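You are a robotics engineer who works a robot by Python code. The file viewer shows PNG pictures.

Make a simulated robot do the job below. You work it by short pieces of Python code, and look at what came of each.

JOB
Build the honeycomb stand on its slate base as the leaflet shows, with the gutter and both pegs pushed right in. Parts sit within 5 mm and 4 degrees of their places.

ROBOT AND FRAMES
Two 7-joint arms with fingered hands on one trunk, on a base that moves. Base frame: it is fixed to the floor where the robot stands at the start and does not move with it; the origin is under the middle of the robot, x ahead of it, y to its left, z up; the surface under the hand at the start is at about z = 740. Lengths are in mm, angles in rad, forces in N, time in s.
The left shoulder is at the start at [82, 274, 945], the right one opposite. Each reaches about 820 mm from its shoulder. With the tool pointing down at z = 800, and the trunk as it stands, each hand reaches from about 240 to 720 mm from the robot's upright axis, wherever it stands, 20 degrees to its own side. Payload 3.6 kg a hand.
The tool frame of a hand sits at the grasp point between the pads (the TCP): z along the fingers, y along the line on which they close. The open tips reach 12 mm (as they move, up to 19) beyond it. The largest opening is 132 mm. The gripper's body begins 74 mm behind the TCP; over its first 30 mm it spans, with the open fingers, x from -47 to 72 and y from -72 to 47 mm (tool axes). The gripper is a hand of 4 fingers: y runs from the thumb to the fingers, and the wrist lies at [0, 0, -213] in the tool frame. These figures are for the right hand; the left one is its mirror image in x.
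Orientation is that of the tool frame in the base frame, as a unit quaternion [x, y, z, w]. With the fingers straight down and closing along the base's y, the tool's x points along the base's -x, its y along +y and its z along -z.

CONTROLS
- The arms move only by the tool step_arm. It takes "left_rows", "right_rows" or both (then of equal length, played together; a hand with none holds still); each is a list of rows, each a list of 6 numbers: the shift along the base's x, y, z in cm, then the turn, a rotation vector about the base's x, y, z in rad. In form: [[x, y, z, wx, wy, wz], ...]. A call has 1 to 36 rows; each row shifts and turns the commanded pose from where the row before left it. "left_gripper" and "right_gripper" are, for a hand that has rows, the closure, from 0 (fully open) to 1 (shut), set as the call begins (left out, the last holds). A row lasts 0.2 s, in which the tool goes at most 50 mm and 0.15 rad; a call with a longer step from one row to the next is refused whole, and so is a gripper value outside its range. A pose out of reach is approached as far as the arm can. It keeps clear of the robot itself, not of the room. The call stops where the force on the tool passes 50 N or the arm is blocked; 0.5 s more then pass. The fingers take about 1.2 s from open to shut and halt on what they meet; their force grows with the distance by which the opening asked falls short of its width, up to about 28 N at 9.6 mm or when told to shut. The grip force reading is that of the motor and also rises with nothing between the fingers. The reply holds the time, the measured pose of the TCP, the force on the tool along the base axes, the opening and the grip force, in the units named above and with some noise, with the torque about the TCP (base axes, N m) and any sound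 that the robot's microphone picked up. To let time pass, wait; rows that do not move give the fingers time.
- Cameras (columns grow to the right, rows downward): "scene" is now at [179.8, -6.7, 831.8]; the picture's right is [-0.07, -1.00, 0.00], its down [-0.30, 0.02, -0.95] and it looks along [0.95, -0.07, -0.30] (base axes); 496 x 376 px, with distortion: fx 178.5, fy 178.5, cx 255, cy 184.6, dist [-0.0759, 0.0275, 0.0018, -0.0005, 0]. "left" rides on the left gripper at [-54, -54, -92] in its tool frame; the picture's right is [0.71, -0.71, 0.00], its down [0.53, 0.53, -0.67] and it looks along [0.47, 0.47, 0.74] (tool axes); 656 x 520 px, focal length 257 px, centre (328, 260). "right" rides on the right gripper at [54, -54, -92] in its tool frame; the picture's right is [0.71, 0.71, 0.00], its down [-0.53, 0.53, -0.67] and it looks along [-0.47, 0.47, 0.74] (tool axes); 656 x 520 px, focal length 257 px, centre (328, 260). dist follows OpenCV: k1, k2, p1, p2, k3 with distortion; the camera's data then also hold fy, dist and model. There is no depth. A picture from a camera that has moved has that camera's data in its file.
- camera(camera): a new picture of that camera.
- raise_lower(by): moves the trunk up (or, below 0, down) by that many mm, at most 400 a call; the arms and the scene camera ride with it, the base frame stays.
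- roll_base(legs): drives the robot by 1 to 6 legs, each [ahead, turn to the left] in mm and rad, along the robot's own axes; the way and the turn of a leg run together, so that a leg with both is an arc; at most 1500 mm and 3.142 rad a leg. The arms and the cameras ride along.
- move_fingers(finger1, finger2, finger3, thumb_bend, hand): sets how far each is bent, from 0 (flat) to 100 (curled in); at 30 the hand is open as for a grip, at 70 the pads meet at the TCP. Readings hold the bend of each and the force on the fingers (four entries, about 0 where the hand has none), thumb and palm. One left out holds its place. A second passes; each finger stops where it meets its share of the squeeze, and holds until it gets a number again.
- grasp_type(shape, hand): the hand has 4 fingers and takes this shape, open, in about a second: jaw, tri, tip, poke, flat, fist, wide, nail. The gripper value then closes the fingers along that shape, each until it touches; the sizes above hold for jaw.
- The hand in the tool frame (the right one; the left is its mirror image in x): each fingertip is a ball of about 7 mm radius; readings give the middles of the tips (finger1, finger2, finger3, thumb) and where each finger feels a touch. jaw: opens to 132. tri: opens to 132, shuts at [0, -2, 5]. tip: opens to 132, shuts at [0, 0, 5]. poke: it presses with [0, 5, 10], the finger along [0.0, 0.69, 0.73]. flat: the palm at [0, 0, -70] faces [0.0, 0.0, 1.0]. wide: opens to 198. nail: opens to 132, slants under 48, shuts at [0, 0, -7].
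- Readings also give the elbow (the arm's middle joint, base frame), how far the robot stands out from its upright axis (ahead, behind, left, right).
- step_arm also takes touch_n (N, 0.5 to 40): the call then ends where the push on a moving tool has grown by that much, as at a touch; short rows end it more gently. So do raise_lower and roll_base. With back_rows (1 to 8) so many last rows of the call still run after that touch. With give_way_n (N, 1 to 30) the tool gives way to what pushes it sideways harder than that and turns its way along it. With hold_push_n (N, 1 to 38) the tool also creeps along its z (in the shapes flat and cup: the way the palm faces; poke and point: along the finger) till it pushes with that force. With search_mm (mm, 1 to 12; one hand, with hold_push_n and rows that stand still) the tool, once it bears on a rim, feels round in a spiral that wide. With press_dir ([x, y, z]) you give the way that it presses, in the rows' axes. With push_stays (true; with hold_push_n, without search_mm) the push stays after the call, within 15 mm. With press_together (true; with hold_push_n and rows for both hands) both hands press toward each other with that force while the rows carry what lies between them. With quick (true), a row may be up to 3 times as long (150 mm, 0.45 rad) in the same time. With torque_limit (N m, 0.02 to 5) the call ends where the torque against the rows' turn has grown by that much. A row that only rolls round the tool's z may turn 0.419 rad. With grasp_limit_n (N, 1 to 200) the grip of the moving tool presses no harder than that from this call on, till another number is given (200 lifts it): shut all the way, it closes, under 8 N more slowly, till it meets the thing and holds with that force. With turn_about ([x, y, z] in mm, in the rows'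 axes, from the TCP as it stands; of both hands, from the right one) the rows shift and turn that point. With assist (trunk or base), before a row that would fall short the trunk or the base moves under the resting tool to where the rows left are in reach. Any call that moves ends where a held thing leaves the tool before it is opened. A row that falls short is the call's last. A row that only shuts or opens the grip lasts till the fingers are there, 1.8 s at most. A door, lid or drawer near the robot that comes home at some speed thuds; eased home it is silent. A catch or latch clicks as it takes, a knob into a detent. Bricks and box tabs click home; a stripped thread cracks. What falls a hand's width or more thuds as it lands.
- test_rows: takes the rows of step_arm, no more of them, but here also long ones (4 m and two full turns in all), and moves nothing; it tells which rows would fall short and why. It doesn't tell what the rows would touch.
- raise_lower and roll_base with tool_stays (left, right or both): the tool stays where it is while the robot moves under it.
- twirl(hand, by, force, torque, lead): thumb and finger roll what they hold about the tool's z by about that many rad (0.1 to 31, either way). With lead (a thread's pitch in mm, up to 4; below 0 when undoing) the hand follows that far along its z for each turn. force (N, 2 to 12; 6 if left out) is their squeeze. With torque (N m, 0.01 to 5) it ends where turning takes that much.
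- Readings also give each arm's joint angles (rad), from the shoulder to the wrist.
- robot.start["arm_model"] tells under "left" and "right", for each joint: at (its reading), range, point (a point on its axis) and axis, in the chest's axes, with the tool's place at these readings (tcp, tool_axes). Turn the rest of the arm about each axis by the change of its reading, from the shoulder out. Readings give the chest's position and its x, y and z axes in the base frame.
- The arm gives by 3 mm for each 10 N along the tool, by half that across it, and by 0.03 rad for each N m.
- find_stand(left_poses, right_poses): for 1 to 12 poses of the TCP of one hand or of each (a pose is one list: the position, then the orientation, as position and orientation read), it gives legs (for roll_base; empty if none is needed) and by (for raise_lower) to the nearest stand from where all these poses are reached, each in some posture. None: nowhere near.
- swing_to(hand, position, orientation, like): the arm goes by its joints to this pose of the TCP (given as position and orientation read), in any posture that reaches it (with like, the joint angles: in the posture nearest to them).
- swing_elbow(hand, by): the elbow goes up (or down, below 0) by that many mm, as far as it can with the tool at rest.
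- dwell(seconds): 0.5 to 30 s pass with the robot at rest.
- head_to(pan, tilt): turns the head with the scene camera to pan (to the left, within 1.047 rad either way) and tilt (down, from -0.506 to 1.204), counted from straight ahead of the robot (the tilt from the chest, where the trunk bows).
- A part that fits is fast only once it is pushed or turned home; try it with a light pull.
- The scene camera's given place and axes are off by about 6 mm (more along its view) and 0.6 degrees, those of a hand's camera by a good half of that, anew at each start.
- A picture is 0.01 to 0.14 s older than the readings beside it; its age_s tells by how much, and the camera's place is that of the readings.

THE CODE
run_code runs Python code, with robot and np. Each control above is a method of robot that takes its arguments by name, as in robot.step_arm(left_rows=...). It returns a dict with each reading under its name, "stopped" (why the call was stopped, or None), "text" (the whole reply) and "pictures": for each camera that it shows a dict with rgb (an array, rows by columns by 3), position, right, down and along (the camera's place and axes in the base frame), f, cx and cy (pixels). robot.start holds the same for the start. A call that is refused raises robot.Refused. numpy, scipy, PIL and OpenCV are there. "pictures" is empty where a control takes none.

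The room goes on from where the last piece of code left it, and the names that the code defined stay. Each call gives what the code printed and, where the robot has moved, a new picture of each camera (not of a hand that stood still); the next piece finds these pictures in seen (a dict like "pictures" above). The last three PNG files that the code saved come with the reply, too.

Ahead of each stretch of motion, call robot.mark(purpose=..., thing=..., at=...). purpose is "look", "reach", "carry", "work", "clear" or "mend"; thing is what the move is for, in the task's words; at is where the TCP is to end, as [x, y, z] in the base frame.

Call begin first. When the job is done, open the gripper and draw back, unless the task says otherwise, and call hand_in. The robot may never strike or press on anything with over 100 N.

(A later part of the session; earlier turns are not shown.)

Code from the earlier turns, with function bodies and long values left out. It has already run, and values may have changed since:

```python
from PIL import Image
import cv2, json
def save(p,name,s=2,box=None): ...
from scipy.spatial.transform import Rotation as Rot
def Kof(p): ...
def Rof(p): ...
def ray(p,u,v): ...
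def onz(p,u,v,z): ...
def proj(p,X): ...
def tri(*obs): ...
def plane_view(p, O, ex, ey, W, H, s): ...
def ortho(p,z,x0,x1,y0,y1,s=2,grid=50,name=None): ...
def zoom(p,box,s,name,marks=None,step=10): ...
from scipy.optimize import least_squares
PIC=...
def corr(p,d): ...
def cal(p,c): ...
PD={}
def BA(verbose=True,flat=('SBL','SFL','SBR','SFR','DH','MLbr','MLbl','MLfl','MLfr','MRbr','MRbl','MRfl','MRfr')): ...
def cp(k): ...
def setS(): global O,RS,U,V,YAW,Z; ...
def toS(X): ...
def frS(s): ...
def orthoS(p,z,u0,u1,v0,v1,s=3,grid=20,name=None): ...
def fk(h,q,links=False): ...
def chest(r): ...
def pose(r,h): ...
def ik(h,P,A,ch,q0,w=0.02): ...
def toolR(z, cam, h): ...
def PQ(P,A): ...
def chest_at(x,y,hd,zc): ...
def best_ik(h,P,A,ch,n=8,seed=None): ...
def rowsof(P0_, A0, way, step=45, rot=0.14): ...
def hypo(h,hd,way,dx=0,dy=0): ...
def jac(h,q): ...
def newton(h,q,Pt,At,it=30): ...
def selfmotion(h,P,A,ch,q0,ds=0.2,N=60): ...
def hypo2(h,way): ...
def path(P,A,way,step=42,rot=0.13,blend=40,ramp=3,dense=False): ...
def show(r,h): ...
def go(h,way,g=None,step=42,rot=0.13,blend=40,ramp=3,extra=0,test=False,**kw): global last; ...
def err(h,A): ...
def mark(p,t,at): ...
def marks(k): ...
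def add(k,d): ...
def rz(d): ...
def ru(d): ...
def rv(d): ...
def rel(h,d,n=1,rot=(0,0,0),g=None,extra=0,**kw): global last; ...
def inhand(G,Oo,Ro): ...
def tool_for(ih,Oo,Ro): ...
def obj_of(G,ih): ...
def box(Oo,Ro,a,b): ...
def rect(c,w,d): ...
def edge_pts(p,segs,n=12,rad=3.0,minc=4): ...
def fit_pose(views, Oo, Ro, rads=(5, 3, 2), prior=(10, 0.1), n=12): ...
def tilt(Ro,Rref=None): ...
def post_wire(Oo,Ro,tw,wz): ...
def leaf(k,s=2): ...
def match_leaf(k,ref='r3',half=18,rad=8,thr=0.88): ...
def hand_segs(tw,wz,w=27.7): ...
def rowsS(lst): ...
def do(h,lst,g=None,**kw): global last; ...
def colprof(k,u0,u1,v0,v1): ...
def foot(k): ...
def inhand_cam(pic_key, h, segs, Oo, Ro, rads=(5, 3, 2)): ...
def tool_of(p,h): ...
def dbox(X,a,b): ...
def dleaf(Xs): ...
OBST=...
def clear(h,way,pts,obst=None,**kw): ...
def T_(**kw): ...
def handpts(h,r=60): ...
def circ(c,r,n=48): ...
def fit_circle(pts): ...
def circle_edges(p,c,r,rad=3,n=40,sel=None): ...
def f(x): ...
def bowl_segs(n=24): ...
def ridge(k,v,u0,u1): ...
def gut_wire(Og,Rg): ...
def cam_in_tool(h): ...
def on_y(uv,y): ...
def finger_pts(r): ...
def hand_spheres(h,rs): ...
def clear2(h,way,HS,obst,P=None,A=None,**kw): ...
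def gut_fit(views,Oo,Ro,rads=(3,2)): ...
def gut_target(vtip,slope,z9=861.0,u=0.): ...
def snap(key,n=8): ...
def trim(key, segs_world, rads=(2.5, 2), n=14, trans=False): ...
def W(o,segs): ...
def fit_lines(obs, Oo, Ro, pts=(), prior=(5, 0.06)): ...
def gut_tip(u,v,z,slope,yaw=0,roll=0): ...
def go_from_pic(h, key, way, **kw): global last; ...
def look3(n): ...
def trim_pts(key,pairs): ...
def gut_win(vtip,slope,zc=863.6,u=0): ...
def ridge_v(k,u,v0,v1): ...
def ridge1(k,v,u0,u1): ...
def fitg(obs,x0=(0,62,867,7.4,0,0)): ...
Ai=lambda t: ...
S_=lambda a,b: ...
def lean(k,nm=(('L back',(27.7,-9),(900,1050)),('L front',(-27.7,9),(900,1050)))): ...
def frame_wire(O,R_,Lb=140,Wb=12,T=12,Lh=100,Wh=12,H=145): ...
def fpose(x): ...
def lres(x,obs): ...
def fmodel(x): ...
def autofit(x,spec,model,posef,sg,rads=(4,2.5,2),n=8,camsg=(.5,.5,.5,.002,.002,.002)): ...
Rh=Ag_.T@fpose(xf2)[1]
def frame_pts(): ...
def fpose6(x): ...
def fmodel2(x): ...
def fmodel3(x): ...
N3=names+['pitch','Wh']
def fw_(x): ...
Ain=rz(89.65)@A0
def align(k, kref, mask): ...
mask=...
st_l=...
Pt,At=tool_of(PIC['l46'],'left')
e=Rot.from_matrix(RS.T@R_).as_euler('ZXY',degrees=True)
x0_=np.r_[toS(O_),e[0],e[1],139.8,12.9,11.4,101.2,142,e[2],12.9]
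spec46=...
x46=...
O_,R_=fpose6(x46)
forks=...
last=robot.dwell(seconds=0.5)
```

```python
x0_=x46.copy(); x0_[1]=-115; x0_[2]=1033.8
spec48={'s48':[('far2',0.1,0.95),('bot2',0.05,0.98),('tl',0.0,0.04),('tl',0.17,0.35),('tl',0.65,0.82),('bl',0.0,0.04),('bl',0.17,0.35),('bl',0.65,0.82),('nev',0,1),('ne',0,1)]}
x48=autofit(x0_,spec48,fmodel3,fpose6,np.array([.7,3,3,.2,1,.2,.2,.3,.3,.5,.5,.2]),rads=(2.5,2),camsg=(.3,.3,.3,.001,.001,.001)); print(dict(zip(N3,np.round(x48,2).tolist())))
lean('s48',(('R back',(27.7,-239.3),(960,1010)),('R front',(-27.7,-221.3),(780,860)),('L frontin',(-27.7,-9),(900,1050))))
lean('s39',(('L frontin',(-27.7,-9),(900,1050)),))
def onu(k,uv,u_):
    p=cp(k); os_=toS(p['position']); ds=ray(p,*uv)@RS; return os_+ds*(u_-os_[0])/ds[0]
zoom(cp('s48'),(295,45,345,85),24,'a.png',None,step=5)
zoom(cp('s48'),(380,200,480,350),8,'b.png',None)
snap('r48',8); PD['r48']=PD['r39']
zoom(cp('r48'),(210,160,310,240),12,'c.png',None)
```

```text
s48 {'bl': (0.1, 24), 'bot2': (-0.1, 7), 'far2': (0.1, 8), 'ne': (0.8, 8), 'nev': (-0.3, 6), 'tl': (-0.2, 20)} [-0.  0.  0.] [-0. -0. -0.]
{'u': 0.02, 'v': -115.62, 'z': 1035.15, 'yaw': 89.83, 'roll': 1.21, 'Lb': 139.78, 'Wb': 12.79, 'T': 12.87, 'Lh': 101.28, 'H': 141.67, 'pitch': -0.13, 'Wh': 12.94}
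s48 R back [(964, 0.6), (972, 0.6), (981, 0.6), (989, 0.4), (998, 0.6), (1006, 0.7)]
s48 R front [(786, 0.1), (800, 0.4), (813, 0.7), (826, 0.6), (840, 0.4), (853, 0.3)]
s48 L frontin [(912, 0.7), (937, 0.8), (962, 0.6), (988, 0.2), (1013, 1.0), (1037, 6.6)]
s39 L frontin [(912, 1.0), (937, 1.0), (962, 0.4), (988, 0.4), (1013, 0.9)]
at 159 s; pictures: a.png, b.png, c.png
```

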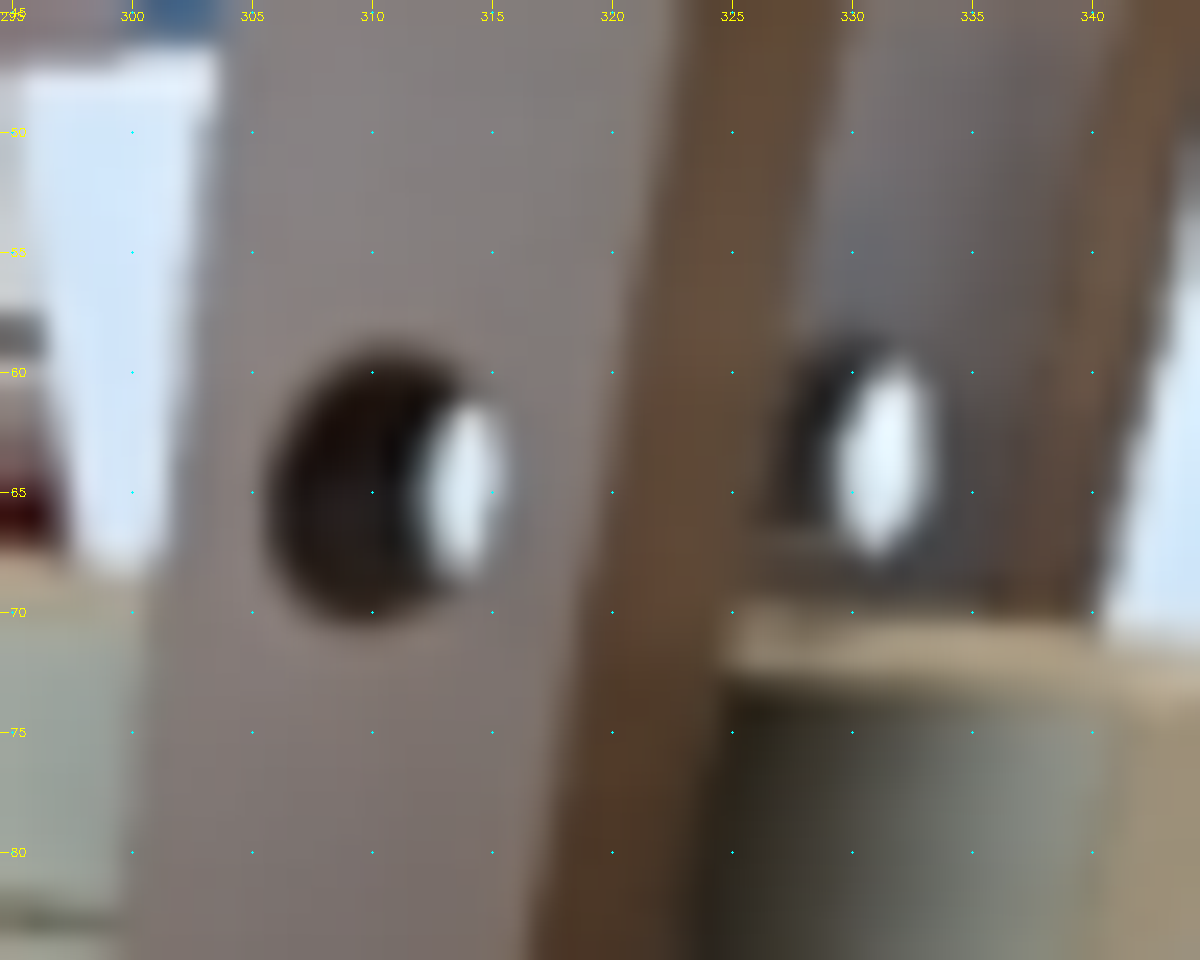

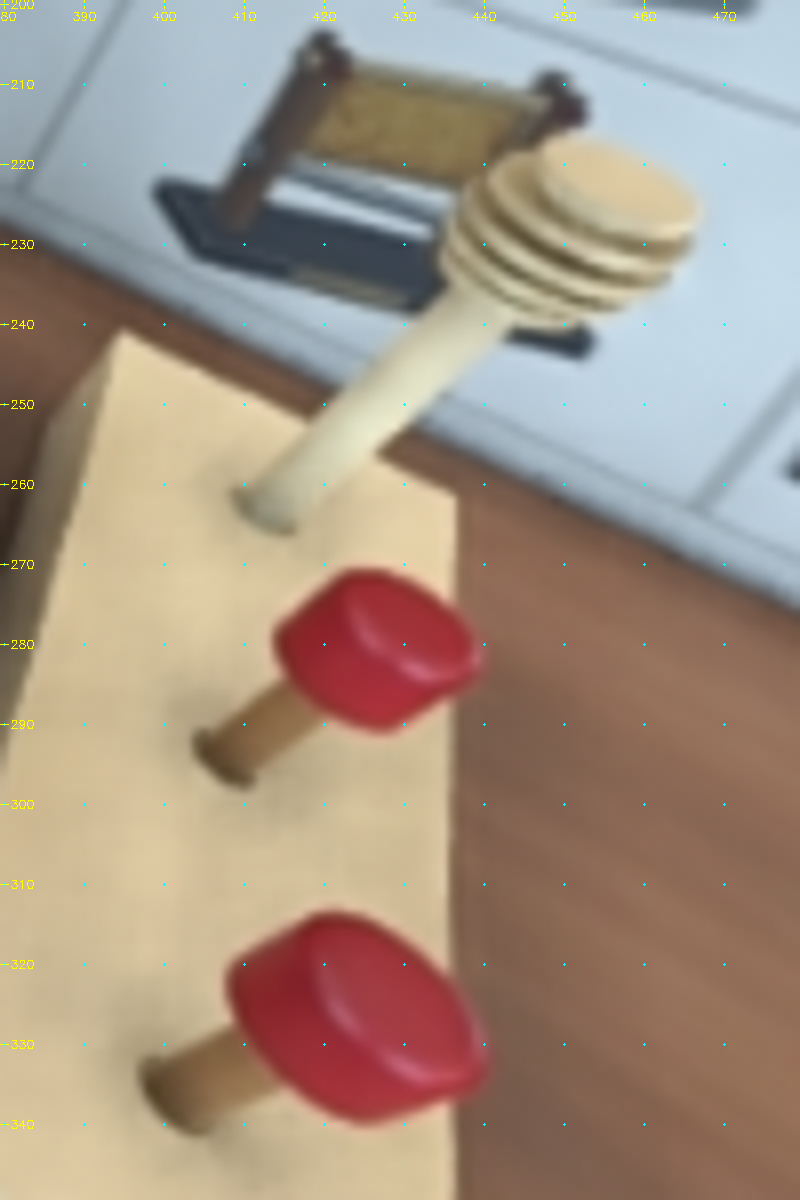

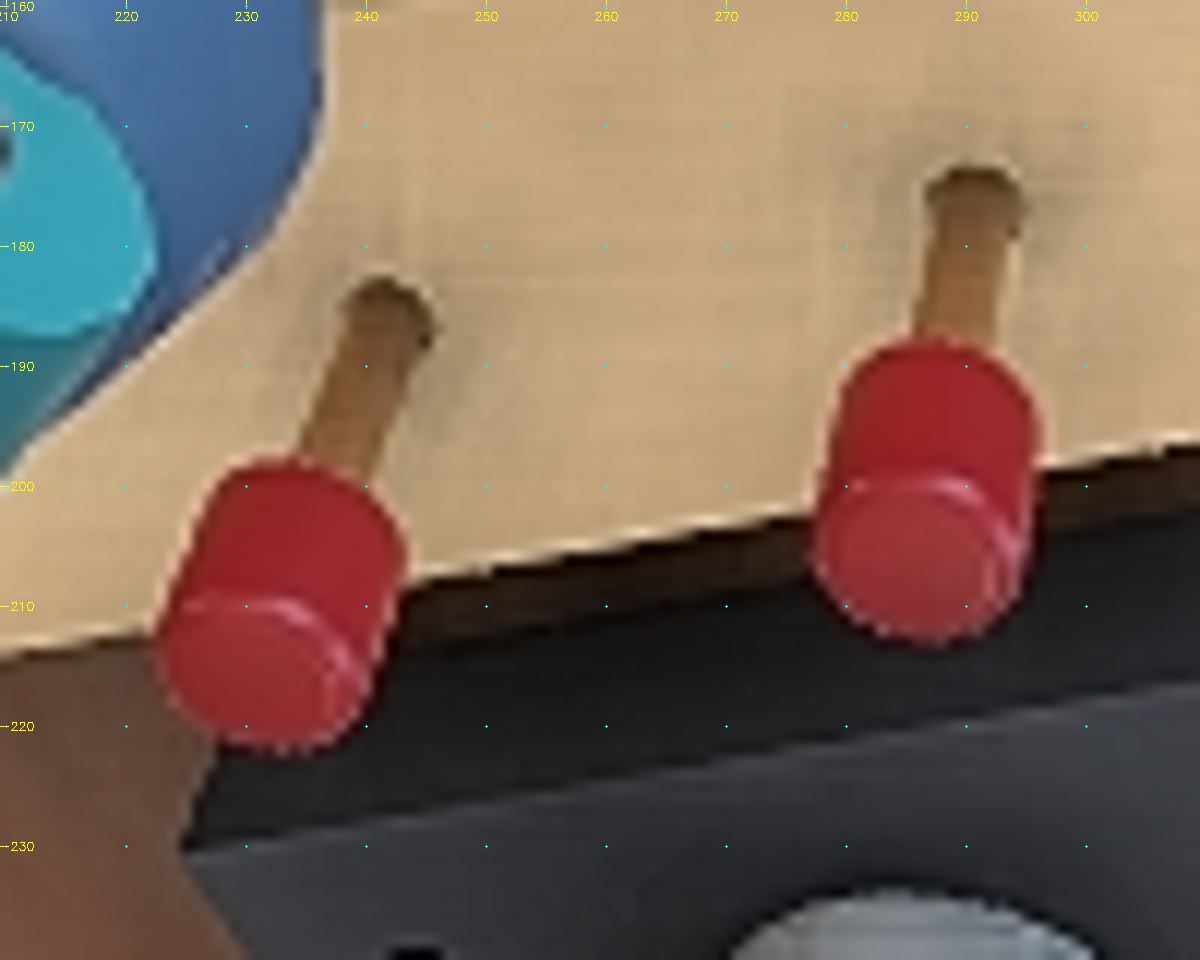

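```python
for k,uv in (('s48',(310.5,64.7)),('s48',(305.5,65.7)),('s48',(315.6,63.7)),('s48',(311,58.8)),('s48',(309.7,70.8)),('s46',(177,60.5))): print(k,np.round(onu(k,uv,-27.7),1))
print('back hole',onu('s48',(330,63.3),14))
def sil(p,cyls):
    # silhouette of a union of convex solids of revolution as hull of projected rings: cyls = list of (centre,axis,radius)
    pts=[]
    for c,a,r in cyls:
        a=np.array(a,float); e1=np.cross(a,[0.3,0.5,0.1]); e1/=np.linalg.norm(e1); e2=np.cross(a,e1); t=np.arange(48)*np.pi/24
        pts.append(c+r*(np.cos(t)[:,None]*e1+np.sin(t)[:,None]*e2))
    return proj(p,np.vstack(pts))
def red_contour(p,c,R=30):
    im=p['rgb'].astype(float); s=4
    x0,y0=int(c[0]-R),int(c[1]-R); x0=max(x0,0);y0=max(y0,0); cr=im[y0:y0+2*R,x0:x0+2*R]
    cr=cv2.resize(cr,None,fx=s,fy=s,interpolation=cv2.INTER_CUBIC)
    g=cr[...,1]/(cr[...,0]+8)
    cx,cy=int((c[0]-x0+.5)*s),int((c[1]-y0+.5)*s)
    m=(g<0.47).astype(np.uint8); n,lab=cv2.connectedComponents(m); m=(lab==lab[cy,cx]).astype(np.uint8)
    cs=cv2.findContours(m,cv2.RETR_EXTERNAL,cv2.CHAIN_APPROX_NONE)[0][0][:,0].astype(float)
    return (cs+.5)/s-.5+[x0,y0]
TH=np.arange(24)*np.pi/12; DD=np.c_[np.cos(TH),np.sin(TH)]
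def head_rings(top,a,r,L,f=1.5): return [(top,a,r-f),(top-a*0.3*f,a,r-0.3*f),(top-a*f,a,r),(top-a*(L-f),a,r),(top-a*(L-0.3*f),a,r-0.3*f),(top-a*L,a,r-f)]
pegfit={}
for nm,g in (('peg1',(-45.9,-414.5)),('peg2',(14.2,-414.8))):
    C={k:red_contour(cp(k),proj(cp(k),frS([*g,820]))[0]) for k in ('s48','r48')}
    def f(x):
        return np.concatenate([(sil(cp(k),head_rings(frS(x[:3]),Z,x[3],x[4]))@DD.T).max(0)-(c@DD.T).max(0)-0.1 for k,c in C.items()])
    s=least_squares(f,[*g,829.5,9,20]); print(nm,np.round(s.x,2),np.round(np.abs(s.fun).max(),2)); pegfit[nm]=s.x
print(T_(s48=(401.5,336.3),r48=(290.7,177.3)),T_(s48=(407.3,294.3),r48=(241.8,186.5)))
```

```text
s48 [ -27.7 -230.  1039.4]
s48 [ -27.7 -225.2 1038.4]
s48 [ -27.7 -234.7 1040.3]
s48 [ -27.7 -229.7 1043.8]
s48 [ -27.7 -230.1 1034.6]
s46 [ -27.7    1.1 1039.7]
back hole [  14.   -231.08 1039.7 ]
peg1 [ -46.97 -413.17  830.54    9.85   18.07] 7.82
peg2 [  12.31 -413.47  831.24    9.57   18.84] 4.71
(array([ -45.3, -413.8,  778. ]), [[0.0, -0.0], [0.0, -0.0]]) (array([  14.7, -414. ,  777.4]), [[-0.0, 0.1], [-0.1, 0.1]])
at 159 s; pictures: none, as the robot has not moved
```

```python
def PQ(P,A): return [float(x) for x in np.r_[P,Rot.from_matrix(A).as_quat()]]
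zh=1041.5
def ins(h,v_,cam): 
    A=toolR(U,cam,h); return [PQ(frS([-108,v_,zh]),A),PQ(frS([-43,v_,zh]),A)]
for nm,kw in (('L both camV',dict(left_poses=ins('left',0,V)+ins('left',-230.3,V))),('L both camZ',dict(left_poses=ins('left',0,Z)+ins('left',-230.3,Z))),
              ('L left only',dict(left_poses=ins('left',0,V))),
              ('R right',dict(right_poses=ins('right',-230.3,-V))),('R right camZ',dict(right_poses=ins('right',-230.3,Z))),
              ('LR',dict(left_poses=ins('left',0,V),right_poses=ins('right',-230.3,-V))),
              ('L both + picks',dict(left_poses=ins('left',0,V)+ins('left',-230.3,V)+[PQ(frS([u_,-414.5,z_]),toolR(-Z,V,'left')) for u_ in (-46,14) for z_ in (824,870)]))):
    try: print(nm,robot.find_stand(**kw)['text'][:300])
    except Exception as e: print(nm,e)
```

```text
L both camV legs: []
by: 100.0
L both camZ legs: []
by: 200.0
L left only legs: []
by: 100.0
R right legs: [[0.0, -1.107], [-167.7, 0.0], [0.0, 1.107]]
by: 100.0
R right camZ legs: [[0.0, -0.464], [-167.7, 0.0], [0.0, 0.464]]
by: 100.0
LR legs: [[0.0, -1.107], [-167.7, 0.0], [0.0, 1.107]]
by: 100.0
L both + picks legs: [[0.0, -1.571], [75.0, 0.0], [0.0, 1.571]]
by: 100.0
at 159 s; pictures: scene
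```

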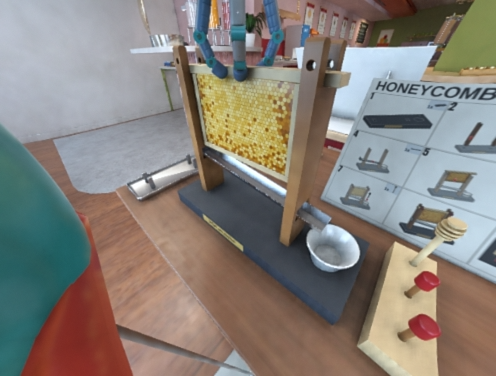

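```python
zh=1039.5
def stand(back,dh=0.0):
    x,y,hd=last['robot x, y, heading']
    if abs(dh)<1e-6: return np.array([x-back*np.cos(hd),y-back*np.sin(hd),hd])
    r=-back/dh; return np.array([x+r*(np.sin(hd+dh)-np.sin(hd)),y-r*(np.cos(hd+dh)-np.cos(hd)),hd+dh])
def equiv(P,A,st,dz=0):
    x,y,hd=last['robot x, y, heading']; R_=Rot.from_rotvec([0,0,hd-st[2]]).as_matrix()
    return R_@(np.array(P)-[st[0],st[1],0])+[x,y,-dz],R_@A
def hyp(h,pre,post,st,dz=0,n=260):
    P,A=pose(last,h); w=list(pre)+[equiv(p,a,st,dz) for p,a in post]
    rows=rowsof(P,A,w,300,0.6)
    t=robot.test_rows(**{h+'_rows':rows[:36]})['text']; return '%d rows: '%len(rows)+t.split('\n')[0][:n]
def margins(h,poses,st,zc=1170):
    ch_=chest_at(*st,zc); out=[]
    for p_,a_ in poses:
        (e,mg,q_,L),ok=best_ik(h,p_,a_,ch_,n=5); out.append((round(float(mg),2) if e<2 else -9))
    return out
def insP(h,v_,cam): A=toolR(U,cam,h); return [(frS([-108,v_,zh]),A),(frS([-43,v_,zh]),A)]
for back,dh in ((200,0),(260,0),(320,0),(260,0.25),(260,-0.25)):
    st=stand(back,dh); print(back,dh,np.round(toS([st[0],st[1],0])[:2]))
    for nm,h,v_,cam in (('L@L V','left',0,V),('L@R V','left',-230.3,V),('R@R -V','right',-230.3,-V),('R@R Z','right',-230.3,Z)):
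        print('   ',nm,margins(h,insP(h,v_,cam),st))
```

```text
200 0 [-543. -365.]
    L@L V [0.02, 0.19]
    L@R V [0.1, 0.27]
    R@R -V [0.14, 0.25]
    R@R Z [0.17, 0.15]
260 0 [-603. -363.]
    L@L V [0.18, 0.38]
    L@R V [0.26, 0.45]
    R@R -V [0.22, 0.25]
    R@R Z [0.25, 0.27]
320 0 [-663. -362.]
    L@L V [0.37, 0.6]
    L@R V [0.44, 0.68]
    R@R -V [0.27, 0.22]
    R@R Z [0.28, 0.22]
260 0.25 [-602. -396.]
    L@L V [0.43, 0.67]
    L@R V [0.43, 0.66]
    R@R -V [0.25, 0.32]
    R@R Z [0.21, 0.32]
260 -0.25 [-600. -331.]
    L@L V [-9, 0.15]
    L@R V [0.11, 0.27]
    R@R -V [0.14, 0.1]
    R@R Z [0.14, 0.1]
at 159 s; pictures: none, as the robot has not moved
```

```python
def floorview(k,u0=-1600,u1=-100,v0=-1200,v1=500,s=0.35):
    p=cp(k); uu,vv=np.meshgrid(np.arange(u1,u0,-1/s),np.arange(v1,v0,-1/s),indexing='ij')
    X=frS(np.c_[uu.ravel(),vv.ravel(),np.zeros(uu.size)]) if frS(np.zeros((2,3))).shape==(2,3) else None
    d=(X-p['position'])@np.array(p['along']); q=proj(p,X); q[d<50]=-100
    im=cv2.remap(p['rgb'],q[:,0].reshape(uu.shape).astype(np.float32),q[:,1].reshape(uu.shape).astype(np.float32),cv2.INTER_LINEAR)
    for st,c in ((stand(0),(255,255,0)),(stand(300),(0,255,0))):
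        R_=Rot.from_rotvec([0,0,st[2]]).as_matrix(); B=toS(np.array([[250,250,0],[250,-250,0],[-250,-250,0],[-250,250,0]])@R_.T+[st[0],st[1],0])
        cv2.polylines(im,[np.c_[(v1-B[:,1])*s,(u1-B[:,0])*s].astype(np.int32)],True,c,1)
    cv2.putText(im,k,(5,20),0,0.7,(255,255,255),2); return im
ks=['l43','l39','l42','l1','l0','l35']
ims=[floorview(k) for k in ks]; Image.fromarray(np.vstack([np.hstack(ims[:3]),np.hstack(ims[3:])])).save('a.png')
ks=['r1','r3','r11','r14','r0','r48']
ims=[floorview(k) for k in ks]; Image.fromarray(np.vstack([np.hstack(ims[:3]),np.hstack(ims[3:])])).save('b.png')
```

```text
at 159 s; pictures: a.png, b.png
```

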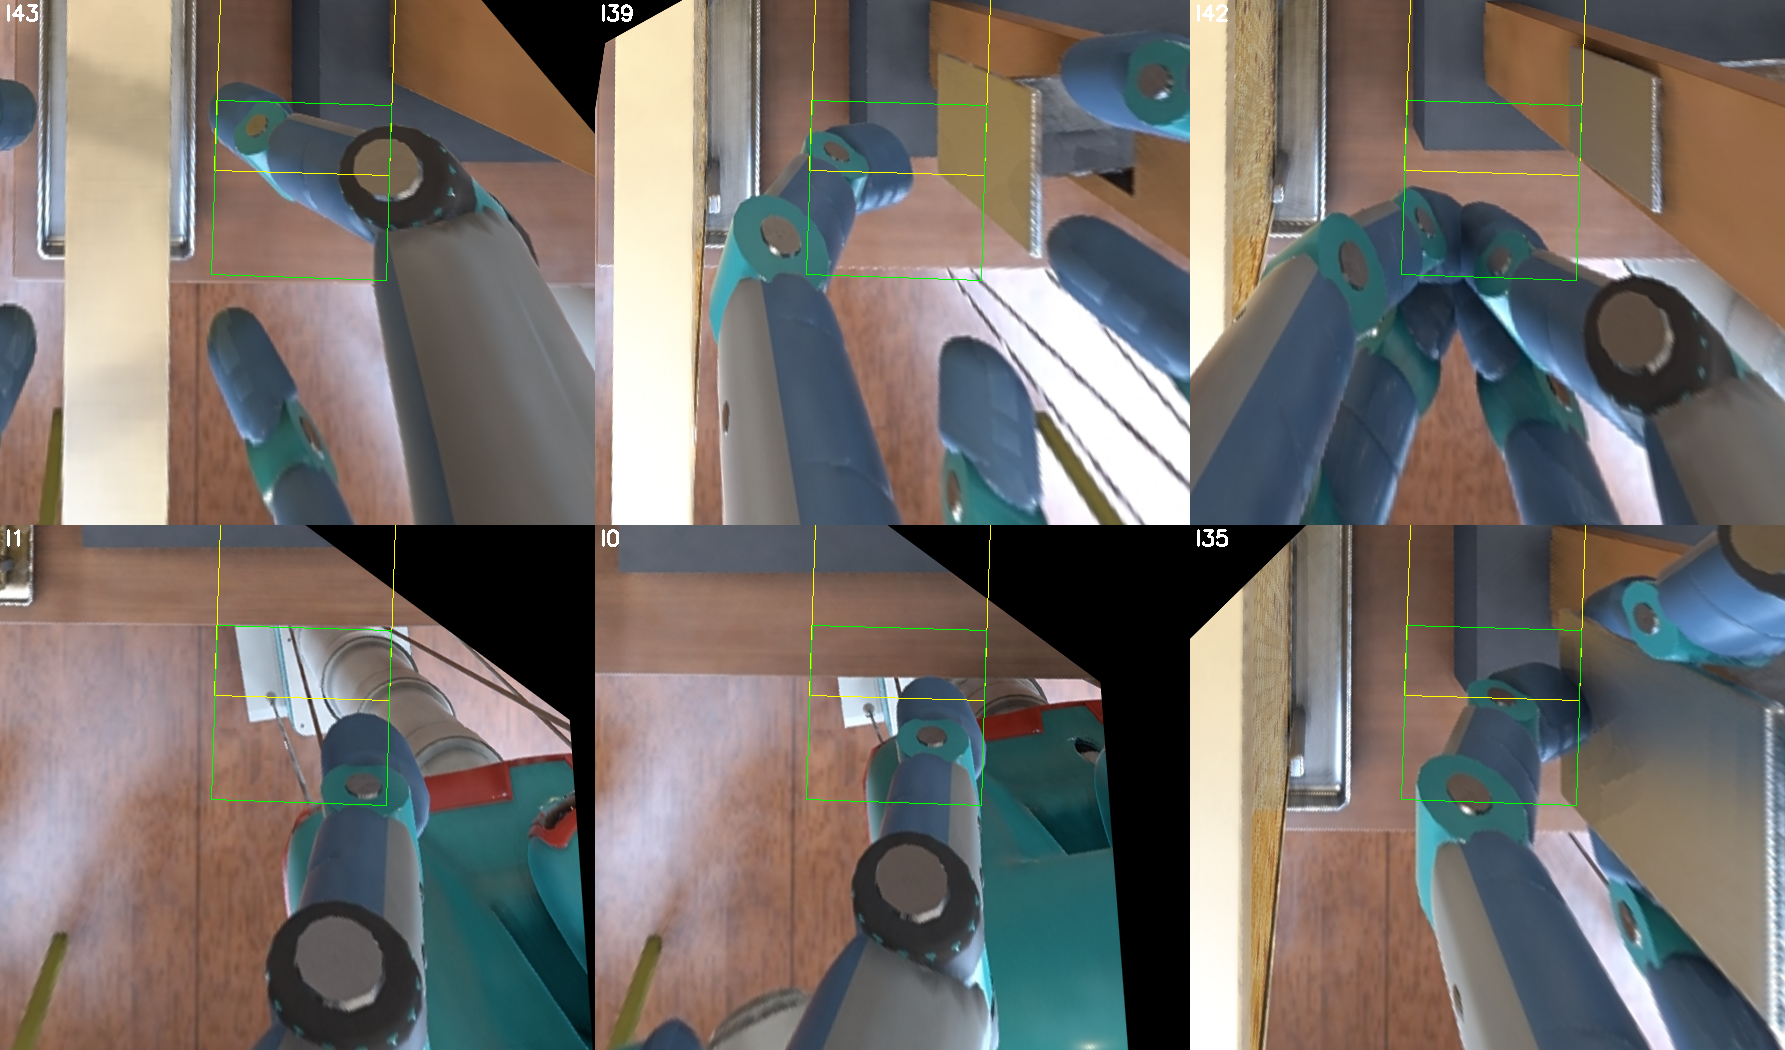

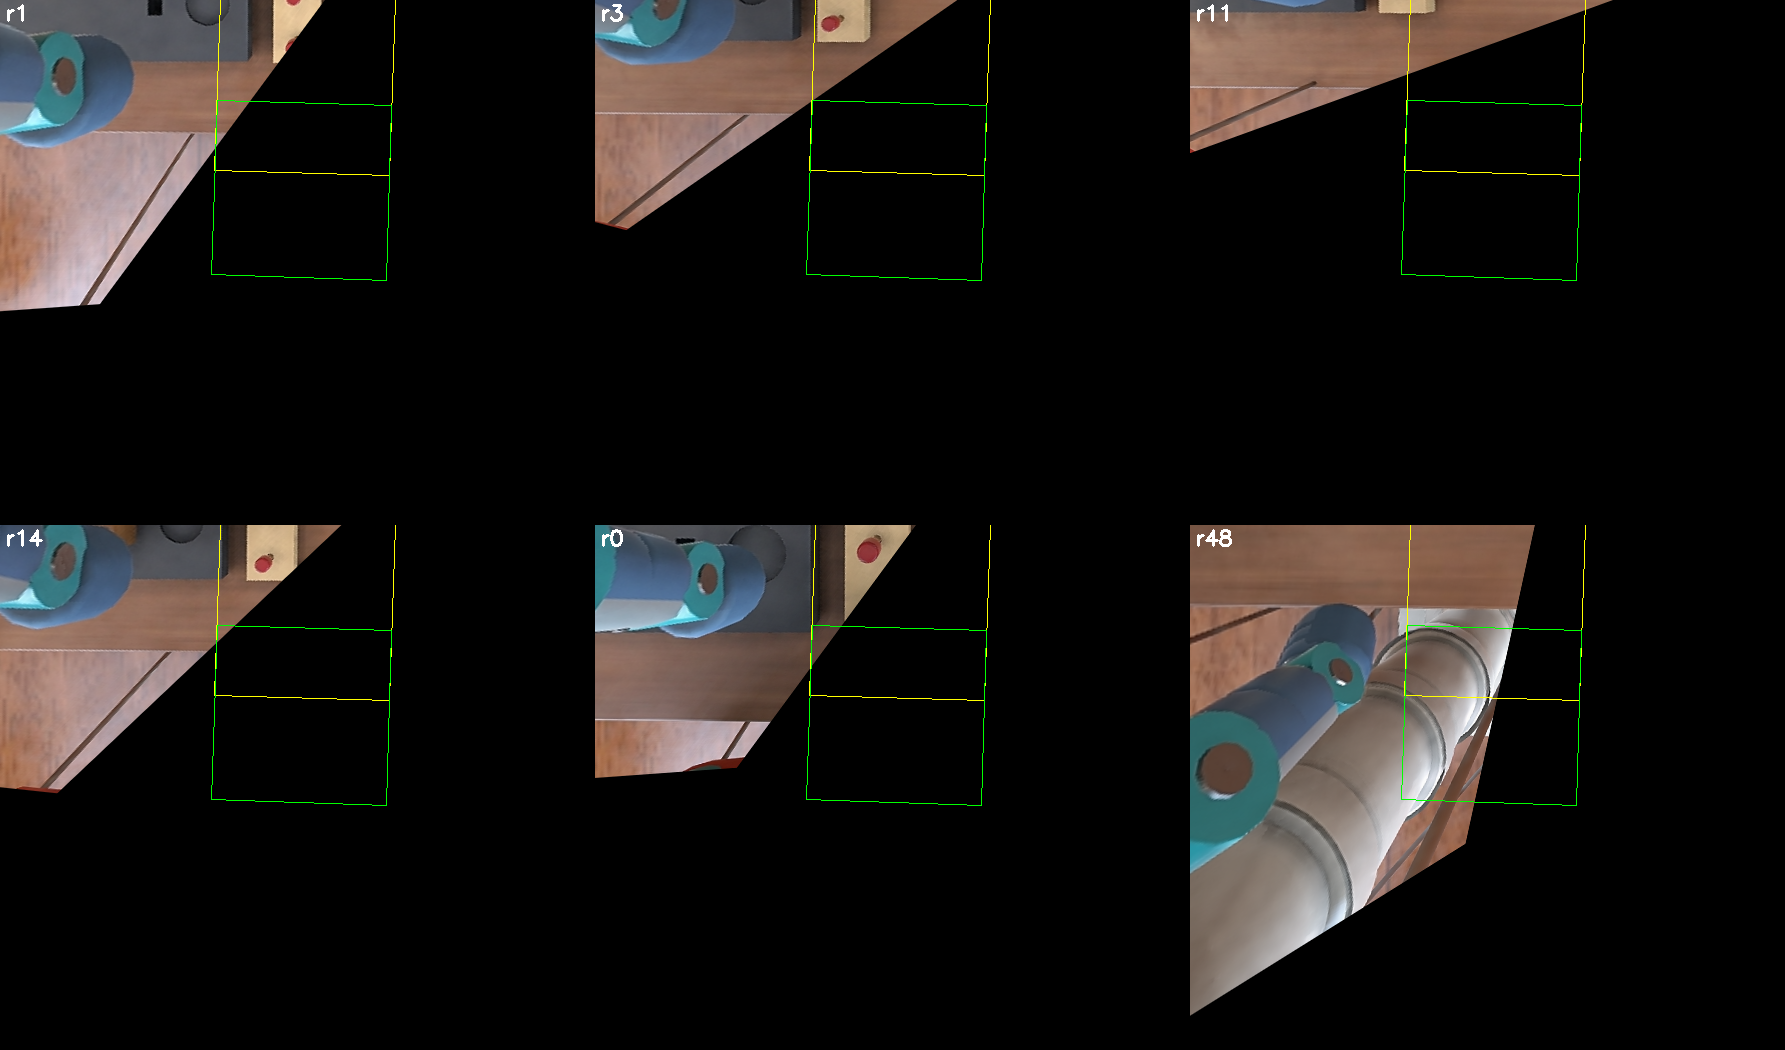

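```python
def red_contour(p,c,R=30,th=None):
    im=p['rgb'].astype(float); s=4
    x0,y0=int(c[0]-R),int(c[1]-R); x0=max(x0,0);y0=max(y0,0); cr=im[y0:y0+2*R,x0:x0+2*R]
    cr=cv2.resize(cr,None,fx=s,fy=s,interpolation=cv2.INTER_CUBIC)
    g=(cr[...,0]-cr[...,1]*1.0+0.5*(cr[...,2]-cr[...,1]))
    cx,cy=int((c[0]-x0+.5)*s),int((c[1]-y0+.5)*s)
    t=th or 0.55*np.median(g[cy-8:cy+8,cx-8:cx+8])
    m=(g>t).astype(np.uint8); m=cv2.morphologyEx(m,cv2.MORPH_CLOSE,np.ones((9,9),np.uint8)); m=cv2.morphologyEx(m,cv2.MORPH_OPEN,np.ones((7,7),np.uint8)); n,lab=cv2.connectedComponents(m); m=(lab==lab[cy,cx]).astype(np.uint8)
    cs=cv2.findContours(m,cv2.RETR_EXTERNAL,cv2.CHAIN_APPROX_NONE)[0][0][:,0].astype(float)
    return (cs+.5)/s-.5+[x0,y0]
for nm,g in (('peg1',(-45.9,-414.5)),('peg2',(14.2,-414.8))):
    C={k:red_contour(cp(k),proj(cp(k),frS([*g,820]))[0]) for k in ('s48','r48')}
    def f(x):
        return np.concatenate([(sil(cp(k),head_rings(frS(x[:3]),Z,x[3],x[4]))@DD.T).max(0)-(c@DD.T).max(0)-0.1 for k,c in C.items()])
    s=least_squares(f,[*g,829.5,9,20],loss='soft_l1',f_scale=0.4); print(nm,np.round(s.x,2),np.round(np.abs(s.fun).max(),2)); pegfit[nm]=s.x
st=stand(300)
AL=toolR(-Z,V,'left'); AR=toolR(-Z,-V,'right')
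for uL,uR in ((14.3,-45.7),(-45.7,14.3)):
    for yawL in (0,-45,-90):
        A_=rz(yawL)@AL
        pre=[(frS([0,-114,1100]),AL),(frS([uL,-380,1095]),A_),(frS([uL,-414,950]),A_),(frS([uL,-414,826]),A_),(frS([uL,-414,900]),A_)]
        print('L',uL,yawL,hyp('left',pre,[],st),margins('left',pre[1:4],stand(0)))
    pre=[(frS([uR,-414,900]),AR),(frS([uR,-414,826]),AR),(frS([uR,-414,900]),AR)]
    print('R',uR,hyp('right',pre,insP('right',-230.3,-V),st),margins('right',pre[:2],stand(0)))
```

```text
peg1 [ -45.62 -414.24  830.89    8.51   20.41] 0.57
peg2 [  14.06 -414.49  831.3     8.35   20.43] 0.57
L 14.3 0 5 rows: every row is in reach [0.73, 0.75, 0.57]
L 14.3 -45 6 rows: every row is in reach [0.7, 0.76, 0.64]
L 14.3 -90 7 rows: every row is in reach [0.69, 0.76, 0.64]
R -45.7 7 rows: right hand would fall short: row 6, 7 (row 6: the arm would meet the robot's body; short by 36.0 mm and 0.157 rad; the last pose is in reach with the trunk moved by -100.0 mm; with assist the robot looks for a place from which the rows are in reach) [0.44, 0.54]
L -45.7 0 5 rows: left hand would fall short: row 4 (row 4: the arm would meet the other arm; short by 26.0 mm and 0.0 rad; another posture of the arm reaches the last pose; with assist the robot looks for a place from which the rows are in reach) [0.57, 0.62, 0.62]
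L -45.7 -45 6 rows: left hand would fall short: row 5 (row 5: the arm would meet the other arm; short by 26.0 mm and 0.0 rad; another posture of the arm reaches the last pose; with assist the robot looks for a place from which the rows are in reach) [0.57, 0.62, 0.62]
L -45.7 -90 7 rows: left hand would fall short: row 6 (row 6: the arm would meet the other arm; short by 25.0 mm and 0.0 rad; another posture of the arm reaches the last pose; with assist the robot looks for a place from which the rows are in reach) [0.57, 0.62, -9]
R 14.3 7 rows: right hand would fall short: row 6, 7 (row 6: the arm would meet the robot's body; short by 23.0 mm and 0.122 rad; the last pose is in reach with the trunk moved by -100.0 mm; with assist the robot looks for a place from which the rows are in reach) [0.56, 0.72]
at 159 s; pictures: scene
```

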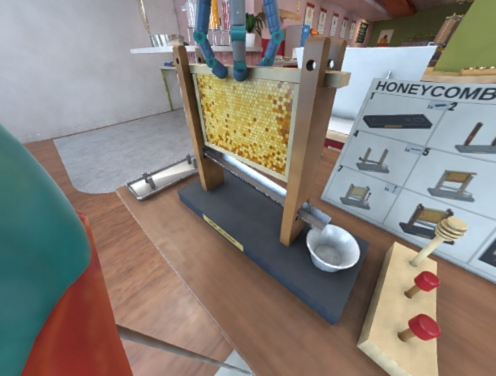

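```python
preR=[(frS([-45.7,-414,900]),AR),(frS([-45.7,-414,826]),AR),(frS([-45.7,-414,900]),AR)]
preL=[(frS([0,-114,1100]),AL),(frS([14.3,-380,1095]),AL),(frS([14.3,-414,826]),AL),(frS([14.3,-414,900]),AL),(frS([-40,-340,1100]),AL),(frS([-20,-100,1100]),AL)]
for back,dh,dz in ((350,0,0),(400,0,0),(300,0.25,0),(350,0.25,0),(300,0.45,0),(300,0,-100),(350,0,-100),(350,-0.25,0)):
    st=stand(back,dh); print(back,dh,dz)
    for cam,nm in ((-V,'-V'),(Z,'Z')):
        print('   R',nm,hyp('right',preR,insP('right',-230.3,cam),st,dz,n=150),margins('right',insP('right',-230.3,cam),st,1170+dz))
    print('   L',hyp('left',preL,insP('left',0,V),st,dz,n=150),margins('left',insP('left',0,V),st,1170+dz))
```

```text
350 0 0
   R -V 7 rows: right hand would fall short: row 6, 7 (row 6: the arm would meet the robot's body; short by 29.0 mm and 0.122 rad; the last pose is in reach with the  [0.27, 0.15]
   R Z 8 rows: right hand would fall short: row 6, 7, 8 (row 6: the arm would meet the robot's body; short by 90.0 mm and 0.506 rad; the last pose is in reach with t [0.27, 0.08]
   L 10 rows: left hand would fall short: row 9, 10 (row 9: joint 5 at its end (1 is at the shoulder); short by 68.0 mm and 0.384 rad; another posture of the arm re [0.48, 0.73]
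400 0 0
   R -V 7 rows: right hand would fall short: row 6, 7 (row 6: the arm would meet the robot's body; short by 45.0 mm and 0.157 rad; no clear posture reaches the last p [0.2, -9]
   R Z 8 rows: right hand would fall short: row 6, 7, 8 (row 6: the arm would meet the robot's body; short by 84.0 mm and 0.419 rad; no clear posture reaches the las [0.2, -9]
   L 10 rows: left hand would fall short: row 9, 10 (row 9: joint 5 at its end (1 is at the shoulder); short by 71.0 mm and 0.332 rad; another posture of the arm re [0.66, 0.94]
300 0.25 0
   R -V 7 rows: every row is in reach [0.29, 0.37]
   R Z 8 rows: right hand would fall short: row 6 (row 6: the arm would meet the robot's body; short by 46.0 mm and 0.297 rad; another posture of the arm reaches the [0.32, 0.32]
   L 10 rows: every row is in reach [0.57, 0.83]
350 0.25 0
   R -V 7 rows: every row is in reach [0.35, 0.4]
   R Z 8 rows: right hand would fall short: row 6 (row 6: the arm would meet the robot's body; short by 21.0 mm and 0.122 rad; another posture of the arm reaches the [0.39, 0.41]
   L 10 rows: every row is in reach [0.78, 1.07]
300 0.45 0
   R -V 7 rows: every row is in reach [0.27, 0.4]
   R Z 8 rows: every row is in reach [0.29, 0.4]
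   L 10 rows: every row is in reach [0.83, 1.06]
300 0 -100
   R -V 7 rows: right hand would fall short: row 6, 7 (row 6: the arm would meet the robot's body; short by 30.0 mm and 0.122 rad; the last pose is in reach with the  [0.29, 0.39]
   R Z 8 rows: right hand would fall short: row 5, 6, 7, 8 (row 5: the arm would meet the robot's body; short by 9.0 mm and 0.052 rad; the last pose is in reach with [0.17, 0.39]
   L 10 rows: every row is in reach [0.14, 0.37]
350 0 -100
   R -V 7 rows: right hand would fall short: row 6, 7 (row 6: the arm would meet the robot's body; short by 21.0 mm and 0.087 rad; no clear posture reaches the last p [0.39, 0.31]
   R Z 8 rows: right hand would fall short: row 6, 7, 8 (row 6: the arm would meet the robot's body; short by 103.0 mm and 0.506 rad; no clear posture reaches the la [0.37, 0.34]
   L 10 rows: left hand would fall short: row 9, 10 (row 9: joint 5 at its end (1 is at the shoulder); short by 31.0 mm and 0.157 rad; another posture of the arm re [0.32, 0.56]
350 -0.25 0
   R -V 7 rows: right hand would fall short: row 6, 7 (row 6: the arm would meet the robot's body; short by 85.0 mm and 0.349 rad; no clear posture reaches the last p [0.11, -9]
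   R Z 8 rows: right hand would fall short: row 5, 6, 7, 8 (row 5: the arm would meet the robot's body; short by 33.0 mm and 0.192 rad; no clear posture reaches the  [0.11, -9]
   L 10 rows: left hand would fall short: row 8, 9, 10 (row 8: joint 4 at its end (1 is at the shoulder); short by 80.0 mm and 0.524 rad; another posture of the arm [0.22, 0.44]
at 159 s; pictures: scene
```

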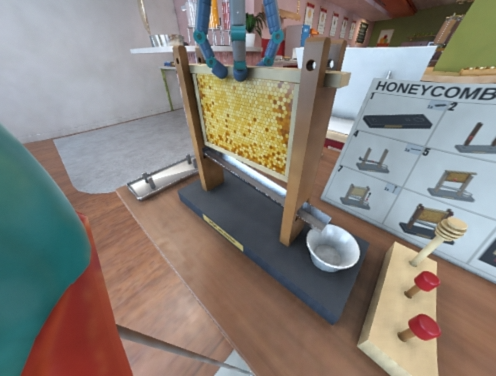

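```python
def go2(L=None,R=None,gl=None,gr=None,test=False,**kw):
    # L,R: lists of rows
    global last
    n=max(len(L or []),len(R or [])); a={}
    if L is not None: a['left_rows']=L+[[0]*6]*(n-len(L))
    if R is not None: a['right_rows']=R+[[0]*6]*(n-len(R))
    if test: print(n,robot.test_rows(**a)['text'].split('\n')[0][:400]); return
    if gl is not None: a['left_gripper']=gl
    if gr is not None: a['right_gripper']=gr
    last=robot.step_arm(**a,**kw)
    for h in ('left','right'):
        if h+'_rows' in a: show(last,h)
def rws(h,way,**kw): P,A=pose(last,h); return path(P,A,way,**kw)
Z6=[[0]*6]
L=Z6*4+rws('left',[(frS([0.5,-113.5,1070]),AL),(frS([6,-150,1105]),AL)],step=25,blend=20)
R=rws('right',[(frS([-52,-424,905]),AR),(frS([-45.6,-414.2,868]),AR)],step=20,blend=20)
print(len(L),len(R)); go2(L,R,test=True)
print(clear2('right',[(frS([-52,-424,905]),AR),(frS([-45.6,-414.2,826]),AR)],hand_spheres('right',[40]*4),{'peg2':((5,-424,776),(23,-405,832)),'dipper':OBST['dipper'],'bowl':((-41,-340,770),(41,-258,805)),'postR':OBST['postR']},step=20,blend=20))
mark('reach','peg',frS([-45.6,-414.2,826.3]))
go2(L,R,gl=0.5,gr=0.55)
for c_ in 'lsr': snap(c_+'49',6)
align('s49','s39',mask)
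Image.fromarray(PIC['s49']['rgb']).resize((1488,1128),Image.LANCZOS).save('c.png')
Image.fromarray(PIC['r49']['rgb']).resize((1312,1040),Image.LANCZOS).save('a.png')
```

```text
10 9
10 every row is in reach
{'peg2': 21.2, 'dipper': 60.6, 'bowl': 40.7, 'postR': 120.4}
t 161.3 stopped: None | S [   4.48 -148.99 1105.5 ] F [ 0.31 -0.05 -1.  ] T [-0.01 -0.01  0.01] w 66.2 gf 0.2
  q [1.459, 1.204, -0.89, 2.192, -1.211, 1.789, 2.182] elbowS [ -72.  122. 1247.] ff [0.0, 0.0, 0.0, 0.0, 0.0, 0.0]
t 161.3 stopped: None | S [ -46.06 -415.95  867.7 ] F [ 0.34 -0.25 -0.2 ] T [-0.02 -0.01 -0.01] w 58.0 gf 0.1
  q [1.501, 0.464, -1.597, 2.035, 1.381, -1.288, -0.492] elbowS [   4. -687. 1166.] ff [0.1, 0.0, 0.0, 0.0, 0.1, 0.1]
s49 align [-0.97 -0.06  0.05] [ 0.19  0.02 -0.05] rms 0.14
at 161 s; pictures: scene, right, left, c.png, a.png
```

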